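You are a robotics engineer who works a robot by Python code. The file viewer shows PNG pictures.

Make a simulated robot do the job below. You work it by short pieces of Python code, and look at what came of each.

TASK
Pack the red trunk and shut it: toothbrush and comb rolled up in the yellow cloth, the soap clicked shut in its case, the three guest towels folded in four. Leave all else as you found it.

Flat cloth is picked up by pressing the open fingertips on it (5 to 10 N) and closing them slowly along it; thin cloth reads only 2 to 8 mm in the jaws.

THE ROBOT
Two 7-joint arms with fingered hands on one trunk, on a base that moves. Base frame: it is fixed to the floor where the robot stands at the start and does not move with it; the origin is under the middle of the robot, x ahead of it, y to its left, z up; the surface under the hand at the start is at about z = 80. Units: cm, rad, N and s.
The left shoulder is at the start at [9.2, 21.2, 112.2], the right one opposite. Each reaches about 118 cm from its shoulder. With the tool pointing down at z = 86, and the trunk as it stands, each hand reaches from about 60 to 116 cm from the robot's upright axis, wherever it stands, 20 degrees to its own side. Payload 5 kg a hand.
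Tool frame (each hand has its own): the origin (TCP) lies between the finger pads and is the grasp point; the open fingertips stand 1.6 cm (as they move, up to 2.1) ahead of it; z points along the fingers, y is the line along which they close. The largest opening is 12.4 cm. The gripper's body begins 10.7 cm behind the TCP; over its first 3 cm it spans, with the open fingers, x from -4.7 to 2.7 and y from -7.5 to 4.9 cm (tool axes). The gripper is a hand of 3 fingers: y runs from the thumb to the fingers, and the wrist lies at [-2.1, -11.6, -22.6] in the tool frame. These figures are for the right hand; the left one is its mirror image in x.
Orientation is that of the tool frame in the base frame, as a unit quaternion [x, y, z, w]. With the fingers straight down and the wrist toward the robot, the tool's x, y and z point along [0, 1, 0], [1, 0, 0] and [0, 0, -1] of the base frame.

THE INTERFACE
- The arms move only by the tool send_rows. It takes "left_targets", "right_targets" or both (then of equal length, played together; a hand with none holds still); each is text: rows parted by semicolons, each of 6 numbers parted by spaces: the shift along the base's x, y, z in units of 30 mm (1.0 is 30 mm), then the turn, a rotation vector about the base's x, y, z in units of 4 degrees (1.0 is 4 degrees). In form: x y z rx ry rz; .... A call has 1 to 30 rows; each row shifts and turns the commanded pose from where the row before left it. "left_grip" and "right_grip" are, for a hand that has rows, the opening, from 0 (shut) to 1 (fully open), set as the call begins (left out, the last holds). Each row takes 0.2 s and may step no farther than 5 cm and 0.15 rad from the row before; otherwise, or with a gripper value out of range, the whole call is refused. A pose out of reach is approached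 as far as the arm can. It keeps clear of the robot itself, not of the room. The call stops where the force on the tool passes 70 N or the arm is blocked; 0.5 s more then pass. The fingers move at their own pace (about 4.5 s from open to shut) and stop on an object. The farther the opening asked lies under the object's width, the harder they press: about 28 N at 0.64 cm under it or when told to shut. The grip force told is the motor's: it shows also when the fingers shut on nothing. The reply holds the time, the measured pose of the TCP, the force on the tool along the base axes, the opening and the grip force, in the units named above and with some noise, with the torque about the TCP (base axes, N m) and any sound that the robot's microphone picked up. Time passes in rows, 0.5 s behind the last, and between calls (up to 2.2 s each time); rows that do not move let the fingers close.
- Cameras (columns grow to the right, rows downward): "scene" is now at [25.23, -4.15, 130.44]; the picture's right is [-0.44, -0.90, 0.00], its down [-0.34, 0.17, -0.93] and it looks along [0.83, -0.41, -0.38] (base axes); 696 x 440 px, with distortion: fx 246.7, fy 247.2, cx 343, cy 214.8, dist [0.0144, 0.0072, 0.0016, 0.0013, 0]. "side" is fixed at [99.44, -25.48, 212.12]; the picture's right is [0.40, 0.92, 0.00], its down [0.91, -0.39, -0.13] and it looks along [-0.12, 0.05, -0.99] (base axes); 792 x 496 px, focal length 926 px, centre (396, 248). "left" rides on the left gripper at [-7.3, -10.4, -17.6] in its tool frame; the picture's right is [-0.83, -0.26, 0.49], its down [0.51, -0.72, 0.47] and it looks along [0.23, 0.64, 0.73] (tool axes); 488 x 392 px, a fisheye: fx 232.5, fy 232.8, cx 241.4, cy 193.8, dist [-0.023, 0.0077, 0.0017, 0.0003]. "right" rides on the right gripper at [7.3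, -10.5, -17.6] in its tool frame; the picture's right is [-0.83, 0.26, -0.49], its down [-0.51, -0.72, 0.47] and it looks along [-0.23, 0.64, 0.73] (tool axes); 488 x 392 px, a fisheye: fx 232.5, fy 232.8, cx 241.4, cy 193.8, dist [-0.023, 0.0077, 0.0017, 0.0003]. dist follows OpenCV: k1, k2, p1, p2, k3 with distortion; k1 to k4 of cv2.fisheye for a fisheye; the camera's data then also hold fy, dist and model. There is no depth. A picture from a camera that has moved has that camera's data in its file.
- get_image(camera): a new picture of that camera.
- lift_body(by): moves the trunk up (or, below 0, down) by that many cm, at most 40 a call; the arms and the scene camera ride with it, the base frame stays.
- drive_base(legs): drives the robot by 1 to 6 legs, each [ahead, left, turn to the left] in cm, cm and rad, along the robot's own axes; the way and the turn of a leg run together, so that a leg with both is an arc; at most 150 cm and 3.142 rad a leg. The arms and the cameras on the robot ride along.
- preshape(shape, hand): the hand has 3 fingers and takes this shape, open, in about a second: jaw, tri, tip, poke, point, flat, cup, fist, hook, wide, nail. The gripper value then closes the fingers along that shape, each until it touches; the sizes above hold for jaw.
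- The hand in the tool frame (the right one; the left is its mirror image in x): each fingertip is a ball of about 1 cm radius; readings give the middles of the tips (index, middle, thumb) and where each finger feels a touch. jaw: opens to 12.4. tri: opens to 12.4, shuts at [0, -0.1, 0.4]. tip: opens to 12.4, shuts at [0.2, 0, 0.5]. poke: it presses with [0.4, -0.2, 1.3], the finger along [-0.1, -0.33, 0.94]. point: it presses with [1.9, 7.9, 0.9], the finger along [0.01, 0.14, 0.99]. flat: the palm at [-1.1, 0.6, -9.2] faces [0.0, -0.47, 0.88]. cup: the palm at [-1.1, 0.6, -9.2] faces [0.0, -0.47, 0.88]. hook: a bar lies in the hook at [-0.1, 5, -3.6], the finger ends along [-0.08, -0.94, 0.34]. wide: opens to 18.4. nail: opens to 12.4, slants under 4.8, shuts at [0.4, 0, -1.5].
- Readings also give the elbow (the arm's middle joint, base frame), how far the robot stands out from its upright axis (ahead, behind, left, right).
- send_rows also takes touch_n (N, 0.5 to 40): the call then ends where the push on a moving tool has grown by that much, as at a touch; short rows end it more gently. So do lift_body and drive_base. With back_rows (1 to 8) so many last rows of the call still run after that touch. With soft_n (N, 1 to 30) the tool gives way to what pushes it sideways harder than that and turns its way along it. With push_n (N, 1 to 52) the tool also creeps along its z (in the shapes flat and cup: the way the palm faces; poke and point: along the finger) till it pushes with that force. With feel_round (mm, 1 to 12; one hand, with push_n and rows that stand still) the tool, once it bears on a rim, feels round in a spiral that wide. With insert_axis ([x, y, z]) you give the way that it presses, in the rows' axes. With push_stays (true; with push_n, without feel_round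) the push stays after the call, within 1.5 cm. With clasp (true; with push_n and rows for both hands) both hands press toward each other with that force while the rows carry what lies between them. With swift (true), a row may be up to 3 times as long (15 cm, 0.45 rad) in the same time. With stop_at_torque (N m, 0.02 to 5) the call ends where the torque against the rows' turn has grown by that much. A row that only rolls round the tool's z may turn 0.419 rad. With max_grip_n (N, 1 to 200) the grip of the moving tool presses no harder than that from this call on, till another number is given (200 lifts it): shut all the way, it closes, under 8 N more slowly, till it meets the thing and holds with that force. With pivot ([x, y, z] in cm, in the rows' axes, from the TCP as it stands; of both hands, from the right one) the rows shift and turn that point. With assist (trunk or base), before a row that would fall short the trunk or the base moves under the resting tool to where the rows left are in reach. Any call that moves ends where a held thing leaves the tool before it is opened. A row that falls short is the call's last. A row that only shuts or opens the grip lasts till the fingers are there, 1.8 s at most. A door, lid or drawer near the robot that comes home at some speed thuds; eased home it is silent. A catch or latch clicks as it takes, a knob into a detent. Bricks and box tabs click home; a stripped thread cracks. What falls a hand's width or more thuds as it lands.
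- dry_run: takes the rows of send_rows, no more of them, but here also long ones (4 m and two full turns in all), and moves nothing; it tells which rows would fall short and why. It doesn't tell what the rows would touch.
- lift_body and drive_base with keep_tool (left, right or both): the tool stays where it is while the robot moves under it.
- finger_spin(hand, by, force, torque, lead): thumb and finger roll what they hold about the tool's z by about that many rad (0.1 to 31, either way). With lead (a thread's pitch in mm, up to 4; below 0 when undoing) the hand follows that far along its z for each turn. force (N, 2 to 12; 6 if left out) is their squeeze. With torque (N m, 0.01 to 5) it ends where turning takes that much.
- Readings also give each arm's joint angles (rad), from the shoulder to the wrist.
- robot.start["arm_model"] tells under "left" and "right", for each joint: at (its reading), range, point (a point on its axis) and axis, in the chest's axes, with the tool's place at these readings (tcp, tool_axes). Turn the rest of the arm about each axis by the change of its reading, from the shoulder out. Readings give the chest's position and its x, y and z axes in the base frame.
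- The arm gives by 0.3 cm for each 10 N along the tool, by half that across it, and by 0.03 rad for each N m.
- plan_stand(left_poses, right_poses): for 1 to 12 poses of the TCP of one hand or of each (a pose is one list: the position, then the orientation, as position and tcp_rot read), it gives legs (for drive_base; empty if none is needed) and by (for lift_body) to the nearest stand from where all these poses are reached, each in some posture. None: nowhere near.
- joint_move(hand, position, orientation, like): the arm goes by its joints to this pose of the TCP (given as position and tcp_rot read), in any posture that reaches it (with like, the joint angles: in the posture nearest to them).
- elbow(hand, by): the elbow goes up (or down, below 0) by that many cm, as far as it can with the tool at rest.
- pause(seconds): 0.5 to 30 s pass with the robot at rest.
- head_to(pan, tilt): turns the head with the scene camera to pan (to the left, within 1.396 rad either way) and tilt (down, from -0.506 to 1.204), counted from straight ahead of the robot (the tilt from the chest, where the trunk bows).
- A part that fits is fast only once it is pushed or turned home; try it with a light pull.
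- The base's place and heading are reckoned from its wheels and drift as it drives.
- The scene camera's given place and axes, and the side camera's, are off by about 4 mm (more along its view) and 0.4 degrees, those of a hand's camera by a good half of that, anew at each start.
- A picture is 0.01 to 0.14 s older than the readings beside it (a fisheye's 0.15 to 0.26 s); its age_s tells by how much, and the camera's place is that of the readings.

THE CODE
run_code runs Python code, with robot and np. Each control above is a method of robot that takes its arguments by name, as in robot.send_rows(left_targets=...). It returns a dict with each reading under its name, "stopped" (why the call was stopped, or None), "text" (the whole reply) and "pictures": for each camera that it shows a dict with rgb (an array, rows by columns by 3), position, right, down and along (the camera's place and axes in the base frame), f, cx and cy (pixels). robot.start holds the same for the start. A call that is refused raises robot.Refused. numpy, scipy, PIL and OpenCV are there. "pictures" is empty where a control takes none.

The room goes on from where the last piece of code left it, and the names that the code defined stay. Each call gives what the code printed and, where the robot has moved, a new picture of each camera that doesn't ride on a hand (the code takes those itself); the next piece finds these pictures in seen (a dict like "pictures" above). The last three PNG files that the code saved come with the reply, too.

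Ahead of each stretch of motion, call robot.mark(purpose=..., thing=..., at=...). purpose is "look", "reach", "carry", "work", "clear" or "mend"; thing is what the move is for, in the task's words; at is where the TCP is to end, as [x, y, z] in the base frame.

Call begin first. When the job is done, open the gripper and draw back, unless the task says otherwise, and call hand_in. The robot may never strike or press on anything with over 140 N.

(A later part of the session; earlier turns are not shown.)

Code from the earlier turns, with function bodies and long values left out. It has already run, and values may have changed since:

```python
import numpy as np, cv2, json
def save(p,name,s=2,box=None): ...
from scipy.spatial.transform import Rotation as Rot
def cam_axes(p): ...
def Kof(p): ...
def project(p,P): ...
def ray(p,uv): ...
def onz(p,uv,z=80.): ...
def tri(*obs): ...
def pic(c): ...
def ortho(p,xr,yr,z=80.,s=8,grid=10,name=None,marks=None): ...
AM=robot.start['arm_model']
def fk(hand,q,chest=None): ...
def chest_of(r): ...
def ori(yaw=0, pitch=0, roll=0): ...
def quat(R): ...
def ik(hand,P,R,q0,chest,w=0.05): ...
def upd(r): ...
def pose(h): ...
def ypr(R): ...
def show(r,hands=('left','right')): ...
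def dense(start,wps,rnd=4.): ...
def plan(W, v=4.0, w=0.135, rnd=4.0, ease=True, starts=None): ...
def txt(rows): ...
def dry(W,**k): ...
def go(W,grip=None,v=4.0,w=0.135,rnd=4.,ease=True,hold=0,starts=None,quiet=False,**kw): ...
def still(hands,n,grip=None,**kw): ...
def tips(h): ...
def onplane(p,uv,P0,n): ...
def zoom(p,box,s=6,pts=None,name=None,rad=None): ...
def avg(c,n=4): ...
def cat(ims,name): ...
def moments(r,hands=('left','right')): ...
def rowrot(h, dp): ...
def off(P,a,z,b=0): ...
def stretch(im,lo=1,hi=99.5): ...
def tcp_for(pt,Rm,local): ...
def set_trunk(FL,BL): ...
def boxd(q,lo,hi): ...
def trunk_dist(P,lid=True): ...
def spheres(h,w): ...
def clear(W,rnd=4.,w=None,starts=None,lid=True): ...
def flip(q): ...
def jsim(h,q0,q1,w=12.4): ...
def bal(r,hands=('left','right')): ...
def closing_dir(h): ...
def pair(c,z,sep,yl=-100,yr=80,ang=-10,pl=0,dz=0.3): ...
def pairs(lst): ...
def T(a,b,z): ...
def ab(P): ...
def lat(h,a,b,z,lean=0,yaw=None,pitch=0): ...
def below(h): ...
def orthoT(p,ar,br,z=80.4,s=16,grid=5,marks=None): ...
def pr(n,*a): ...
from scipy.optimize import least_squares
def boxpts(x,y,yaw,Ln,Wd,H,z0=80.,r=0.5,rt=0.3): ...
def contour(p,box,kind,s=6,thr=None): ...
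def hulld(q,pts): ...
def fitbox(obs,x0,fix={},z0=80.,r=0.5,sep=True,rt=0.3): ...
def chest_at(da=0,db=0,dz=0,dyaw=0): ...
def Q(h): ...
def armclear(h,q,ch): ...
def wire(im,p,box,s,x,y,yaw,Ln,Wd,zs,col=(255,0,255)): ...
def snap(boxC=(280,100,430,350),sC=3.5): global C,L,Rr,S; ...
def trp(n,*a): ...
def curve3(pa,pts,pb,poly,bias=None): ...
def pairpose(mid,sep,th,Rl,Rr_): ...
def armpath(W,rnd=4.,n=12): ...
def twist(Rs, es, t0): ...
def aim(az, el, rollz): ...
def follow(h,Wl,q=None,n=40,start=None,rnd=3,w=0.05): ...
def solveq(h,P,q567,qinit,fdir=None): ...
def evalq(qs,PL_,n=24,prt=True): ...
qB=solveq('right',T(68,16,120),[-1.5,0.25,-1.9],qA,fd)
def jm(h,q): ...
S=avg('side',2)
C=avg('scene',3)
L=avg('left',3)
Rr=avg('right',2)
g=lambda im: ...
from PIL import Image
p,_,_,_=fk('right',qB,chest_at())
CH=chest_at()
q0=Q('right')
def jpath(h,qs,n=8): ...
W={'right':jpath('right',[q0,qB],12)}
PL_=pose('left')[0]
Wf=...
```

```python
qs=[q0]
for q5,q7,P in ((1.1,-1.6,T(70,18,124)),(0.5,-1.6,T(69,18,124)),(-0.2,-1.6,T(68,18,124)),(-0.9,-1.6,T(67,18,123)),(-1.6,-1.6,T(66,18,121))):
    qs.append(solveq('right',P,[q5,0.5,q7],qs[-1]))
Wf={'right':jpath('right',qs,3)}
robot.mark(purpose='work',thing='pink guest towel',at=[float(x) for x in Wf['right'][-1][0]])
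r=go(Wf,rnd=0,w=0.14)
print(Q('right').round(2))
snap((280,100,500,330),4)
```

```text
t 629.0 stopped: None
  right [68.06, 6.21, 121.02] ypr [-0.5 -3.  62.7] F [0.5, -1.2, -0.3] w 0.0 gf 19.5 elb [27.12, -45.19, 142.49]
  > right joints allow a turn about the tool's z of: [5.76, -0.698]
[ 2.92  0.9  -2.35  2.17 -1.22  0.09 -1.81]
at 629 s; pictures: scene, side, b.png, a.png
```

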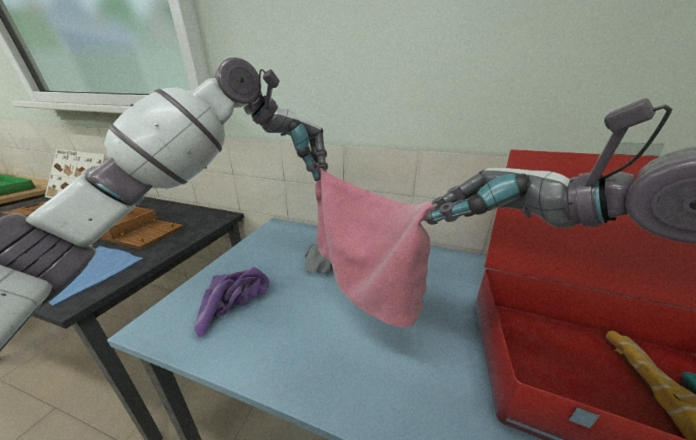

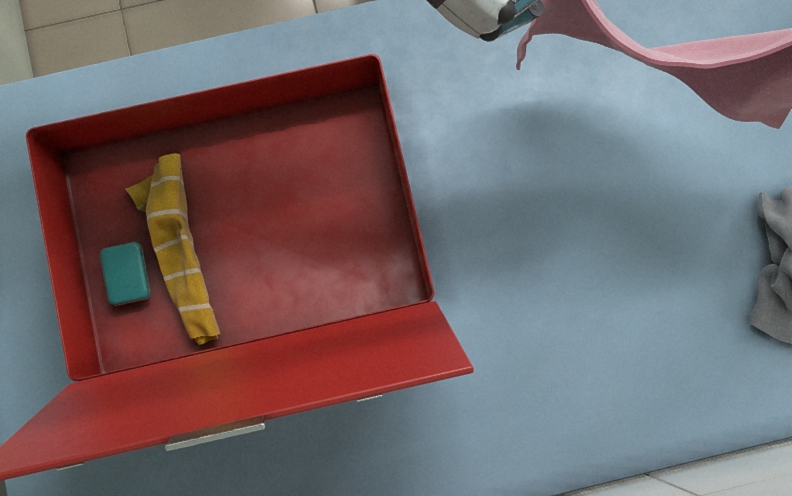

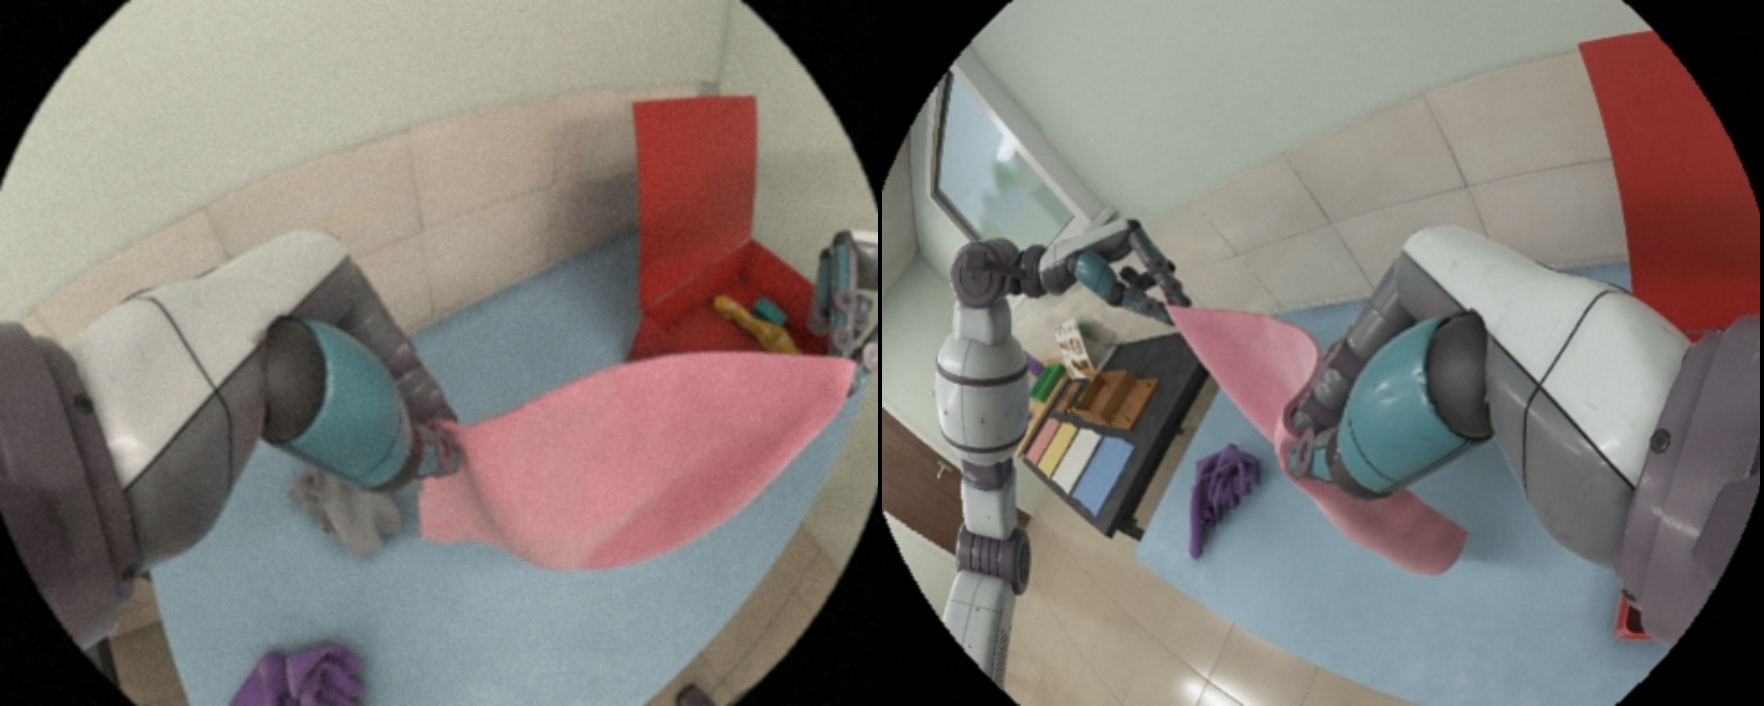

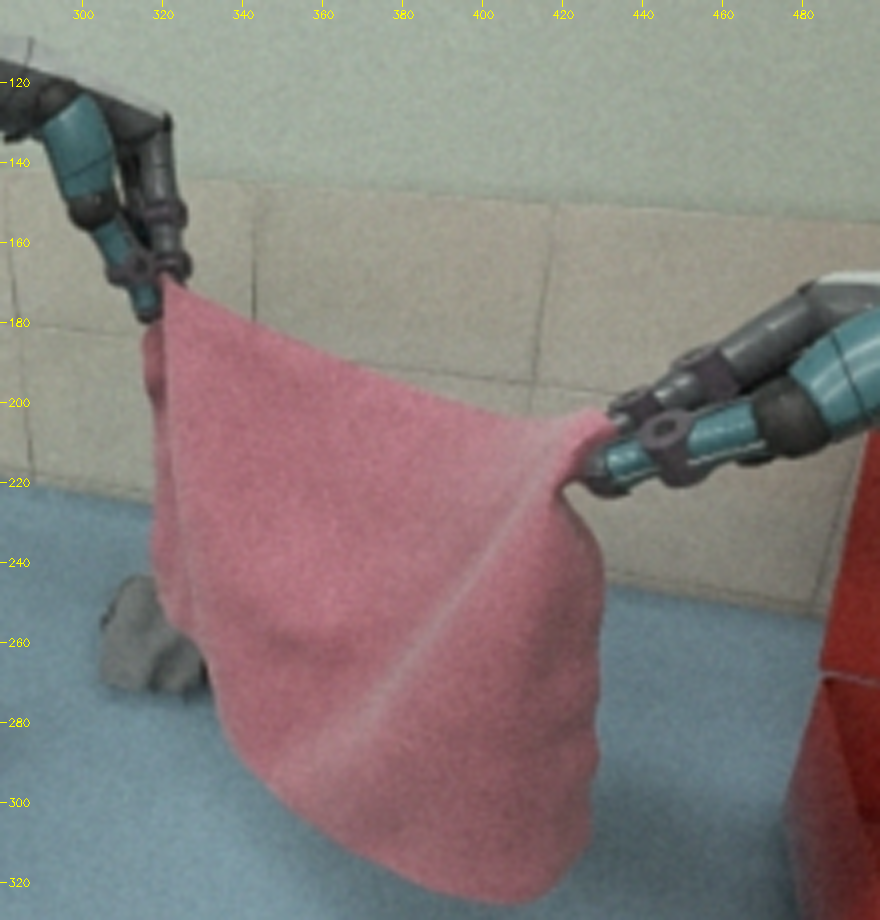

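```python
def two(a,z,sep=37.5,bm=34,pitch=0,rl=25,rr=30,yaw=-10,da=0):
    return ((T(a+da,bm+sep/2,z),ori(yaw,pitch,-rl)),(T(a-da,bm-sep/2,z+0.3),ori(yaw,pitch,rr)))
W1=pairs([two(56,113,37,pitch=0)])
dry(W1)
Wall=pairs([two(56,113,37),two(62,102),two(76,88,pitch=-10),two(88,84,pitch=-10),two(82,92),two(72,94,pitch=10),two(62,84,pitch=25)])
dry(Wall)
print(clear(Wall,w=0),armpath(Wall))
print(follow('right',Wall['right'],n=15).round(2))
print(follow('left',Wall['left'],n=15).round(2))
```

```text
9 rows: every row is in reach
left fingertips at the last pose, as now bent (base frame): [[65.0, 41.4, 112.6], [64.8, 46.1, 119.0], [63.2, 42.2, 112.5]]
right fingertips at the last pose, as now bent (base frame): [[58.3, 6.1, 113.0], [56.8, 1.1, 118.8], [56.7, 5.7, 112.8]]
27 rows: right hand would fall short: row 25, 26, 27 (row 25: joint 5 at its end (1 is at the shoulder); short by 0.9 cm and 0.017 rad; another posture of the arm reaches the last pose; with assist the robot looks for a place from which the rows are in reach)
left fingertips at the last pose, as now bent (base frame): [[71.1, 40.5, 84.0], [68.3, 45.7, 89.3], [69.5, 41.3, 83.1]]
right fingertips at the last pose, as now bent (base frame): [[64.2, 4.7, 84.2], [60.4, 0.2, 89.2], [62.9, 4.3, 83.3]]
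{'left': (3.3, 9, 7.0), 'right': (3.5, 9, 7.0)} {'left': (10.6, np.float64(7.0), 0.0, [25.0, 82.0, 117.0], [0.8, 1.5, -0.8, 2.2, -0.5, -0.2, 2.2]), 'right': (6.0, np.float64(4.0), 0.0, [6.0, -2.0, 73.0], [0.4, -0.1, -0.1, 2.3, -2.8, 1.1, -3.0])}
[[  0.     2.92   0.89  -2.35   2.17  -1.22   0.09  -1.8    0.    27.08 -45.14 142.6 ]
 [  0.5    2.93   0.94  -2.24   2.33  -1.87   0.47  -1.23   0.    25.64 -46.09 142.05]
 [  1.     2.95   0.86  -2.19   2.45  -1.97   0.8   -1.12   0.    27.28 -43.84 144.59]
 [  1.5    2.82   0.86  -2.21   2.44  -2.15   0.79  -1.06   0.    30.32 -44.15 141.34]
 [  2.     2.68   0.84  -2.23   2.37  -2.3    0.76  -1.02   0.    33.43 -44.   137.86]
 [  2.5    2.56   0.75  -2.28   2.15  -2.26   0.61  -1.1    0.    38.09 -41.71 135.18]
 [  3.     2.47   0.63  -2.35   1.89  -2.07   0.43  -1.26   0.    43.18 -37.55 133.41]
 [  3.5    2.44   0.54  -2.4    1.71  -1.89   0.32  -1.43   0.    46.11 -34.29 132.61]
 [  4.     2.36   0.51  -2.34   1.55  -1.64   0.33  -1.72   0.    47.74 -33.15 129.65]
 [  4.5    2.35   0.6   -2.23   1.68  -2.     0.42  -1.47   0.    45.23 -36.67 129.06]
 [  5.     2.34   0.7   -2.13   1.84  -2.25   0.53  -1.31   0.    42.31 -40.04 128.45]
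 [  5.5    2.3    0.79  -2.06   2.01  -2.48   0.66  -1.18   0.    39.58 -42.93 126.53]
 [  6.     2.24   0.86  -2.01   2.17  -2.69   0.79  -1.07   0.    37.47 -44.9  124.29]
 [  6.5    0.88   0.63  -0.61   2.29  -2.84   1.13  -2.03   0.01  21.92 -35.1   84.34]
 [  7.     0.37  -0.08  -0.11   2.34  -2.84   1.07  -2.98   0.29   5.81  -2.14  72.95]]
[[  0.     1.85   0.9   -0.77   1.58   1.57  -1.43   0.45   0.    50.63  66.63 115.69]
 [  0.5    1.67   1.22  -0.7    1.95   1.61  -1.3    0.66   0.    38.6   76.57 115.54]
 [  1.     1.6    1.62  -0.81   2.23   1.68  -1.01   0.76   0.    22.55  82.62 122.66]
 [  1.5    1.54   1.6   -0.88   2.21   1.61  -0.92   0.75   0.    23.55  82.47 121.83]
 [  2.     1.49   1.53  -0.93   2.15   1.51  -0.86   0.74   0.    26.25  81.88 119.66]
 [  2.5    1.48   1.33  -0.99   1.95   1.46  -0.93   0.69   0.    33.55  78.94 114.13]
 [  3.     1.5    1.14  -1.04   1.69   1.46  -0.99   0.59   0.    40.32  74.28 109.46]
 [  3.5    1.54   1.01  -1.05   1.5    1.46  -1.     0.51   0.    44.51  70.46 107.42]
 [  4.     1.57   0.9   -1.05   1.33   1.47  -1.01   0.42   0.    47.97  66.75 106.43]
 [  4.5    1.55   0.99  -1.03   1.47   1.44  -0.95   0.48   0.    45.4   69.68 107.44]
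 [  5.     1.52   1.09  -1.01   1.64   1.4   -0.88   0.55   0.    41.84  73.1  109.05]
 [  5.5    1.46   1.22  -0.99   1.82   1.35  -0.76   0.63   0.    37.02  76.66 111.  ]
 [  6.     1.39   1.36  -1.     1.97   1.26  -0.61   0.73   0.    32.08  79.47 113.6 ]
 [  6.5    1.19   1.47  -1.01   2.09   0.83  -0.33   1.06   0.    27.22  81.39 115.85]
 [  7.     0.9    1.54  -0.96   2.15  -0.47  -0.25   2.22   0.    24.65  82.14 117.29]]
at 632 s; pictures: scene, side
```

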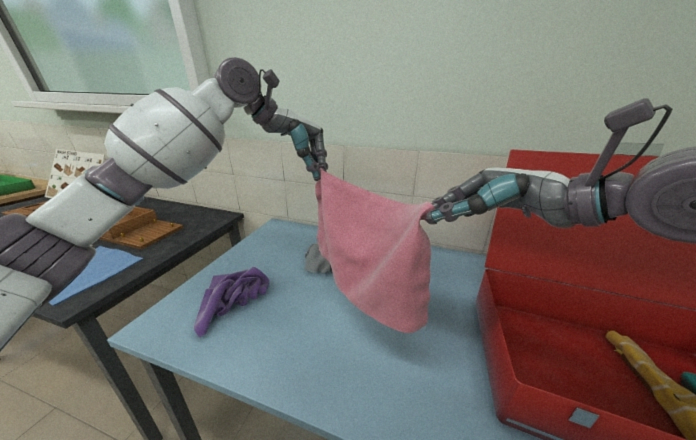

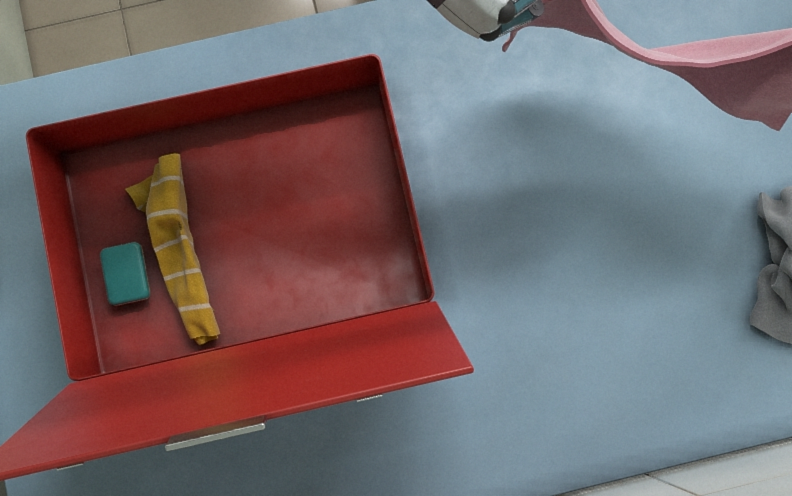

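```python
for pit,rr in ((15,20),(20,20),(25,15),(15,30)):
    Wall=pairs([two(56,113,37),two(62,102),two(76,88,pitch=-10),two(88,84,pitch=-10),two(82,92),two(72,94,pitch=5,rr=rr),two(62,84,pitch=pit,rr=rr)])
    o=plan(Wall,v=4.4); r_=robot.dry_run(**{h+'_targets':txt(o[h]) for h in o}); print(pit,rr,r_['text'].split('\n')[0])
robot.mark(purpose='carry',thing='pink guest towel',at=[float(x) for x in W1['left'][-1][0]])
r=go(W1,v=3.0,w=0.1,hold=6)
print(Q('right').round(2))
snap((200,130,480,400),3.5)
```

```text
15 20 right hand would fall short: row 24, 25 (row 24: joint 5 at its end (1 is at the shoulder); short by 1.7 cm and 0.017 rad; another posture of the arm reaches the last pose; with assist the robot looks for a place from which the rows are in reach)
20 20 right hand would fall short: row 24, 25 (row 24: joint 5 at its end (1 is at the shoulder); short by 3.3 cm and 0.07 rad; another posture of the arm reaches the last pose; with assist the robot looks for a place from which the rows are in reach)
25 15 right hand would fall short: row 23, 24, 25 (row 23: joint 5 at its end (1 is at the shoulder); short by 0.7 cm and 0.017 rad; another posture of the arm reaches the last pose; with assist the robot looks for a place from which the rows are in reach)
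15 30 right hand would fall short: row 25 (row 25: joint 5 at its end (1 is at the shoulder); short by 0.7 cm and 0.017 rad; another posture of the arm reaches the last pose; with assist the robot looks for a place from which the rows are in reach)
t 636.8 stopped: None
  left [64.2, 42.0, 113.01] ypr [ -9.8   0.  -24.9] F [-0.5, -0.5, 0.0] w 0.0 gf 20.2 elb [21.19, 82.81, 123.9]
  right [57.83, 5.56, 113.27] ypr [-10.2  -0.2  29.8] F [-0.2, 0.1, -0.6] w 0.0 gf 19.8 elb [29.4, -46.72, 137.01]
  > left_mean force: [-0.59, -0.4, 0.01]
  > right_mean force: [-0.29, 0.06, -0.7]
  > left joints allow a turn about the tool's z of: [3.665, -2.269]
  > right joints allow a turn about the tool's z of: [5.061, -0.873]
[ 2.69  0.95 -1.89  2.47 -1.95  1.   -1.2 ]
at 637 s; pictures: scene, side, b.png, a.png
```

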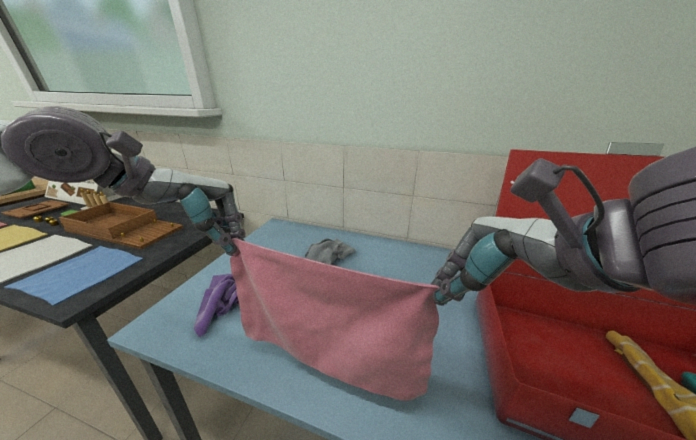

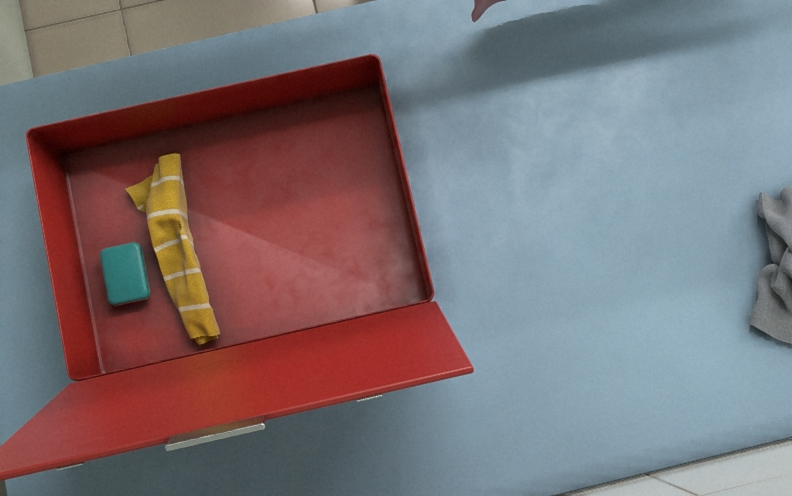

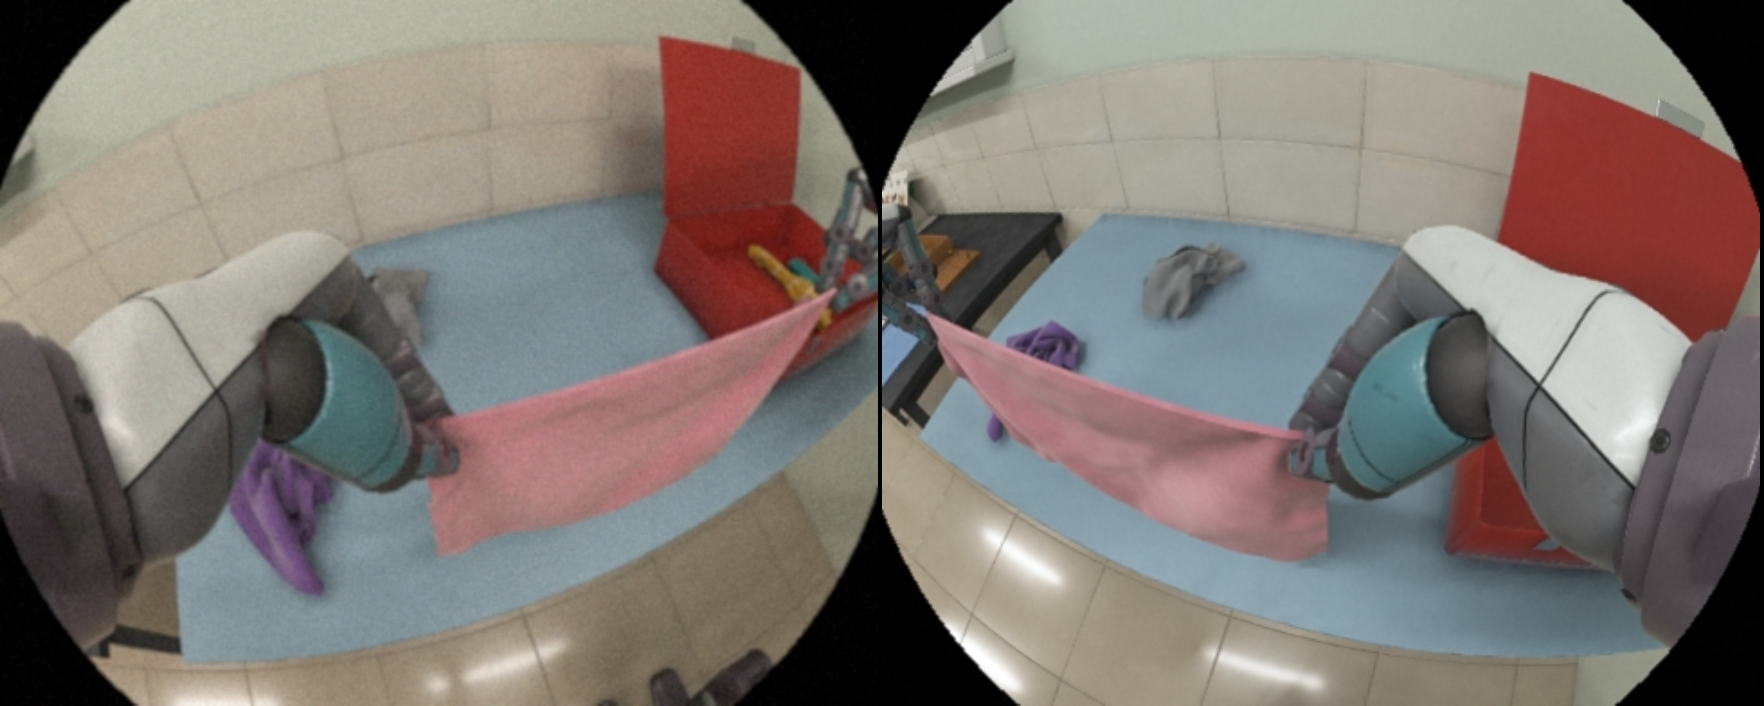

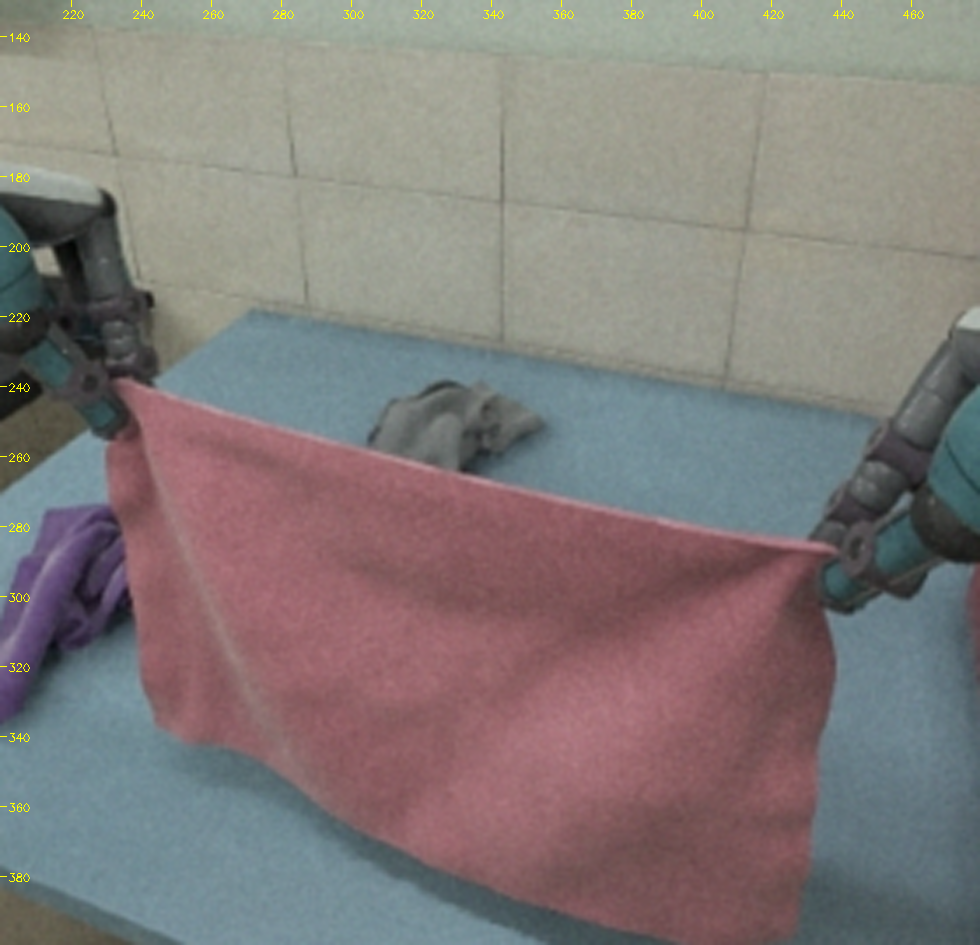

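```python
trp('BL',(C,(244,337)),(L,(440/1.8,555/1.8)))
trp('BR',(C,(427,396)),(Rr,((1327-882)/1.8,552/1.8)))
def selfm(h,P,Rm,q,ch,j=0,vals=np.arange(1.4,2.96,0.2)):
    rg=np.array(AM[h]['range'])
    for v_ in vals:
        def f(x):
            p,Tm,_,_=fk(h,x,ch); return np.r_[p-P,30*Rot.from_matrix(Tm@Rm.T).as_rotvec(),30*(x[j]-v_)]
        s=least_squares(f,q); q=s.x; print('   ',q.round(2),fk(h,q,ch)[2][3].round(0),round(np.linalg.norm(s.fun),2))
for dz in (0,-10):
    for pit,rr in ((20,25),):
        print(dz,pit,rr); P,Rm=two(62,84,pitch=pit,rr=rr)[1]
        selfm('right',P,Rm,np.array([2.2,.9,-2,2.2,-2.7,.8,-1.1]),chest_at(dz=dz))
print('back 12'); selfm('right',P,Rm,np.array([2.2,.9,-2,2.2,-2.7,.8,-1.1]),chest_at(da=-12))
```

```text
BL [55.1 54.7] 87.8 [0.31 0.31]
BR [56.1 14. ] 87.8 [0.22 0.22]
0 20 25
    [ 1.4   0.91 -1.43  2.36 -3.17  1.12 -1.36] [ 29. -45. 101.] 0.0
    [ 1.6   0.92 -1.65  2.36 -3.19  1.13 -1.22] [ 32. -46. 105.] 0.0
    [ 1.8   0.89 -1.87  2.36 -3.21  1.14 -1.07] [ 35. -46. 110.] 0.0
    [ 2.    0.84 -2.1   2.36 -3.23  1.15 -0.91] [ 38. -44. 116.] 0.0
    [ 2.2   0.73 -2.33  2.36 -3.25  1.17 -0.7 ] [ 42. -41. 122.] 0.0
    [ 2.4   0.53 -2.58  2.36 -3.27  1.2  -0.41] [ 46. -35. 131.] 0.0
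    [ 2.6   0.08 -2.9   2.36 -3.29  1.28  0.14] [ 51. -15. 141.] 0.0
    [ 2.74 -0.48 -3.14  2.38 -3.24  1.26  0.75] [ 47.  10. 143.] 2.87
-10 20 25
    [ 1.4   0.9  -1.18  2.46 -2.92  1.26 -1.53] [ 30. -45.  91.] 0.0
    [ 1.6   0.93 -1.4   2.46 -2.93  1.23 -1.39] [ 32. -46.  96.] 0.0
    [ 1.8   0.94 -1.61  2.46 -2.95  1.21 -1.26] [ 33. -47. 102.] 0.0
    [ 2.    0.92 -1.83  2.46 -2.96  1.18 -1.12] [ 35. -47. 107.] 0.0
    [ 2.2   0.87 -2.05  2.46 -2.99  1.16 -0.97] [ 37. -45. 113.] 0.0
    [ 2.4   0.78 -2.27  2.46 -3.02  1.14 -0.78] [ 39. -43. 119.] 0.0
    [ 2.6   0.62 -2.5   2.46 -3.08  1.11 -0.52] [ 41. -37. 128.] 0.0
    [ 2.8   0.29 -2.77  2.46 -3.17  1.11 -0.07] [ 44. -24. 138.] 0.0
back 12
    [ 1.4   0.83 -1.27  2.1  -3.    0.96 -1.53] [ 20. -41.  99.] 0.0
    [ 1.6   0.85 -1.51  2.1  -3.03  0.94 -1.36] [ 22. -42. 105.] 0.0
    [ 1.8   0.84 -1.75  2.1  -3.07  0.92 -1.18] [ 25. -42. 110.] 0.0
    [ 2.    0.8  -1.99  2.1  -3.11  0.92 -0.99] [ 28. -41. 116.] 0.0
    [ 2.2   0.71 -2.24  2.1  -3.16  0.91 -0.76] [ 31. -39. 123.] 0.0
    [ 2.4   0.55 -2.51  2.1  -3.22  0.93 -0.44] [ 34. -33. 131.] 0.0
    [ 2.6   0.15 -2.88  2.1  -3.32  0.99  0.13] [ 39. -17. 141.] 0.0
    [ 2.71 -0.28 -3.14  2.12 -3.35  1.01  0.65] [ 38.   3. 145.] 3.4
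at 637 s; pictures: none, as the robot has not moved
```

```python
for uv in ((1146,310),(1170,320),(1190,300),(1243,262)):
    print(ab(onz(Rr,((uv[0]-882)/1.8,uv[1]/1.8),80.5).ravel()))
print(ab(onz(L,(431/1.8,270/1.8),80.7).ravel()))
W=pairs([two(57,107,37.3),two(65,100.5,37.3),two(77,90,37.3,pitch=-5),two(87,85,37.3,pitch=-5)])
Wall=pairs([two(57,107,37.3),two(65,100.5,37.3),two(77,90,37.3,pitch=-5),two(87,85,37.3,pitch=-5),two(81,92),two(72,93.5,pitch=3),two(63,83.5,pitch=8)])
d=dry(Wall)
if 'every row' in d['text']:
    robot.mark(purpose='work',thing='pink guest towel',at=[float(x) for x in W['left'][-1][0]])
    r=go(W,v=2.6,hold=2)
    snap((200,180,480,400),3.5)
    Image.fromarray(np.c_['1',orthoT(C,(50,100),(5,65),s=12),orthoT(S,(50,100),(5,65),s=12)]).save('c.png')
```

```text
[90.2 57.9]
[89.  51.7]
[94.8 50.4]
[108.3  44.9]
[108.2  42.3]
20 rows: every row is in reach
left fingertips at the last pose, as now bent (base frame): [[72.1, 40.3, 83.2], [71.0, 45.2, 89.4], [70.3, 41.3, 82.9]]
right fingertips at the last pose, as now bent (base frame): [[65.1, 4.6, 83.6], [62.9, -0.3, 89.2], [63.6, 4.2, 83.1]]
t 643.6 stopped: None
  left [94.84, 36.69, 85.01] ypr [ -9.7  -5.  -24.9] F [-1.0, -0.8, 0.2] w 0.0 gf 19.8 elb [46.49, 67.3, 104.2]
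  right [88.32, -0.02, 85.3] ypr [-10.   -5.1  30.1] F [-0.1, 0.3, -0.6] w 0.0 gf 19.7 elb [45.49, -37.4, 122.8]
  > left_mean force: [-0.71, -0.73, 0.16]
  > right_mean force: [0.13, 0.22, -0.55]
  > left joints allow a turn about the tool's z of: [1.571, -2.443]
  > right joints allow a turn about the tool's z of: [2.967, -0.175]
at 644 s; pictures: scene, side, b.png, a.png, c.png
```

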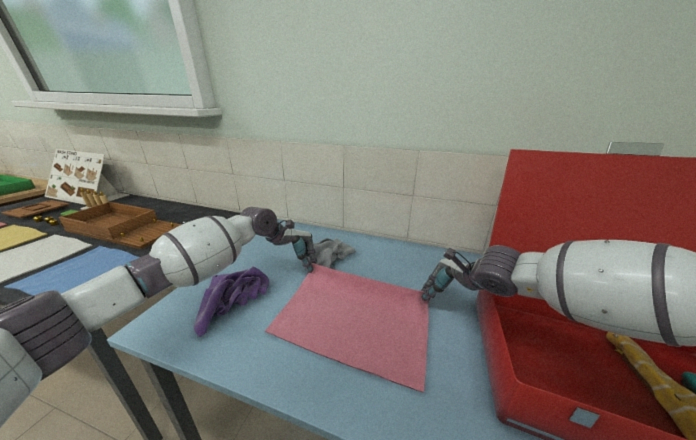

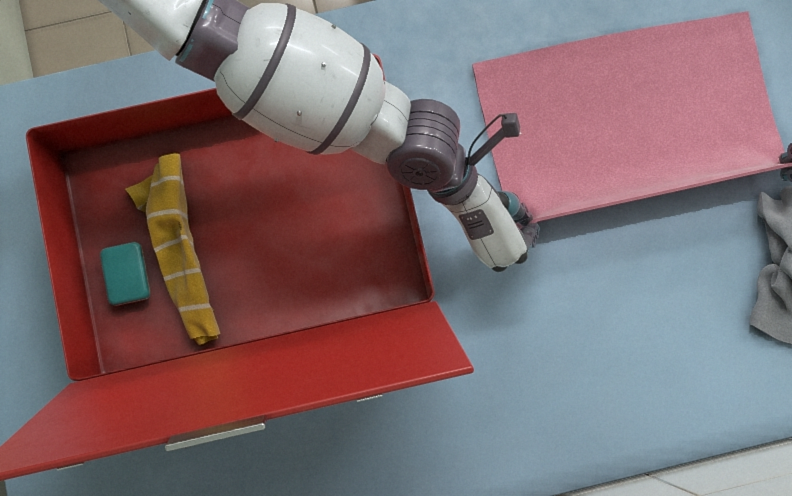

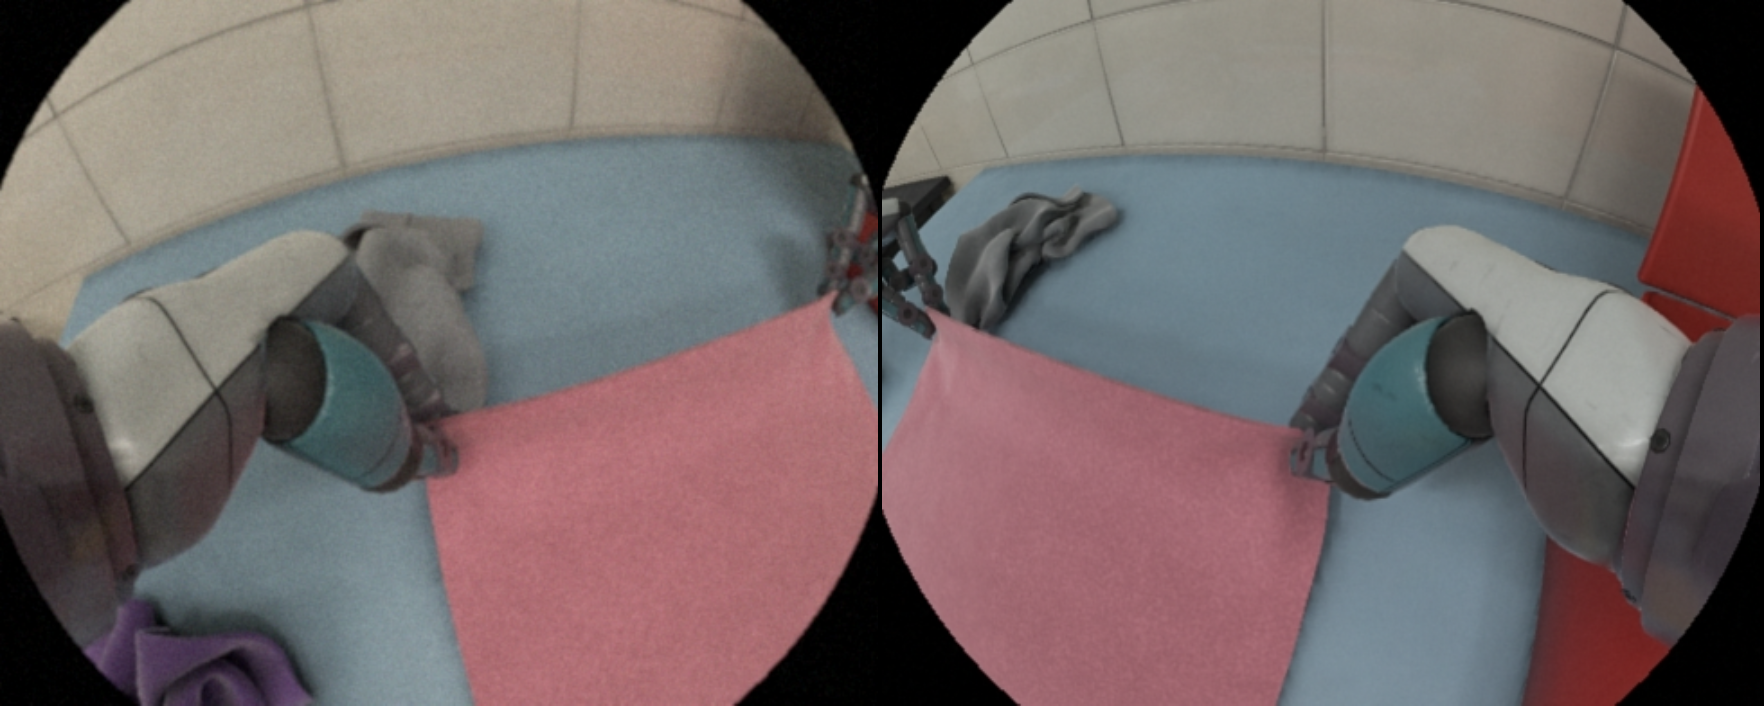

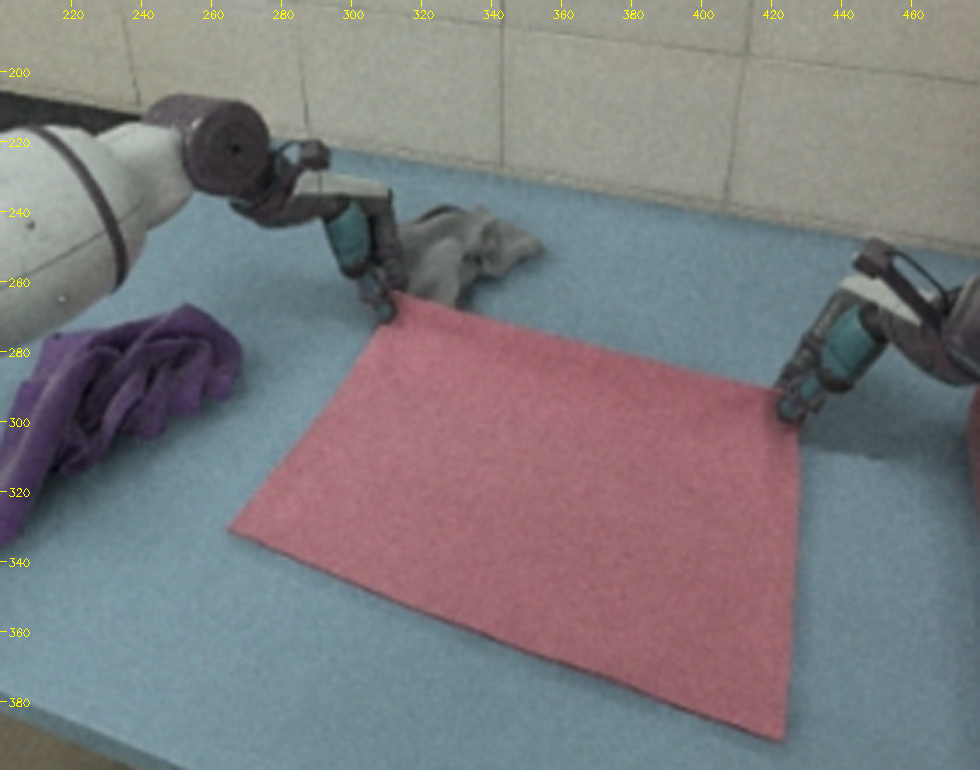

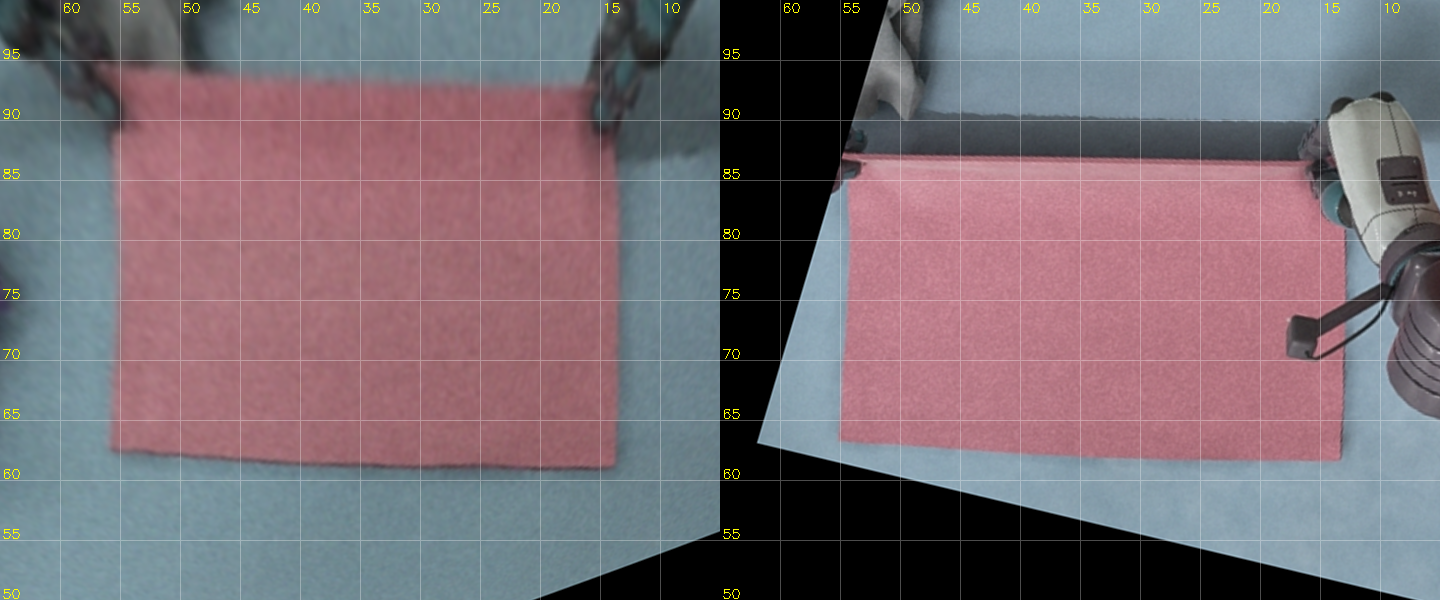

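```python
W=pairs([two(82,90,37.3,pitch=-2),two(73,90.5,37.3,34.2,pitch=3,da=.4),two(67,87.5,37.3,34.4,pitch=6,da=.7),two(64.3,83.3,37.3,34.5,pitch=8,da=.75)])
d=dry(W,v=2.2); print(clear(W,w=0),armpath(W))
if 'every row' in d['text']:
    robot.mark(purpose='work',thing='pink guest towel',at=[float(x) for x in W['left'][-1][0]])
    r=go(W,v=2.2,hold=2)
    snap((200,200,480,420),3.5)
    Image.fromarray(np.c_['1',orthoT(C,(50,90),(5,65),s=12),orthoT(S,(50,90),(5,65),s=12)]).save('c.png')
```

```text
15 rows: every row is in reach
left fingertips at the last pose, as now bent (base frame): [[74.1, 40.4, 83.0], [73.0, 45.3, 89.1], [72.4, 41.4, 82.7]]
right fingertips at the last pose, as now bent (base frame): [[65.8, 5.1, 83.4], [63.5, 0.3, 89.0], [64.3, 4.7, 82.9]]
{'left': (3.6, 9, 4.0), 'right': (3.8, 9, 4.0)} {'left': (14.0, np.float64(4.0), 0.0, [28.0, 81.0, 114.0], [1.1, 1.4, -0.9, 2.0, 1.1, -0.4, 0.8]), 'right': (5.2, np.float64(0.0), 0.0, [29.0, -45.0, 101.0], [1.4, 0.9, -1.3, 2.3, -2.8, 1.0, -1.4])}
t 647.7 stopped: None
  left [73.33, 41.07, 83.24] ypr [-10.2   8.  -25.1] F [-0.9, -0.6, 0.3] w 0.0 gf 19.7 elb [27.8, 80.9, 113.61]
  right [65.4, 4.59, 83.64] ypr [-9.9  7.9 30.1] F [-0.1, 0.9, -0.4] w 0.0 gf 19.6 elb [30.51, -45.89, 103.6]
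  > left_mean force: [-0.7, -0.52, 0.19]
  > right_mean force: [0.07, 0.67, 0.17]
  > left joints allow a turn about the tool's z of: [0.0, -2.443]
  > right joints allow a turn about the tool's z of: [6.109, -2.094]
at 648 s; pictures: scene, side, b.png, a.png, c.png
```

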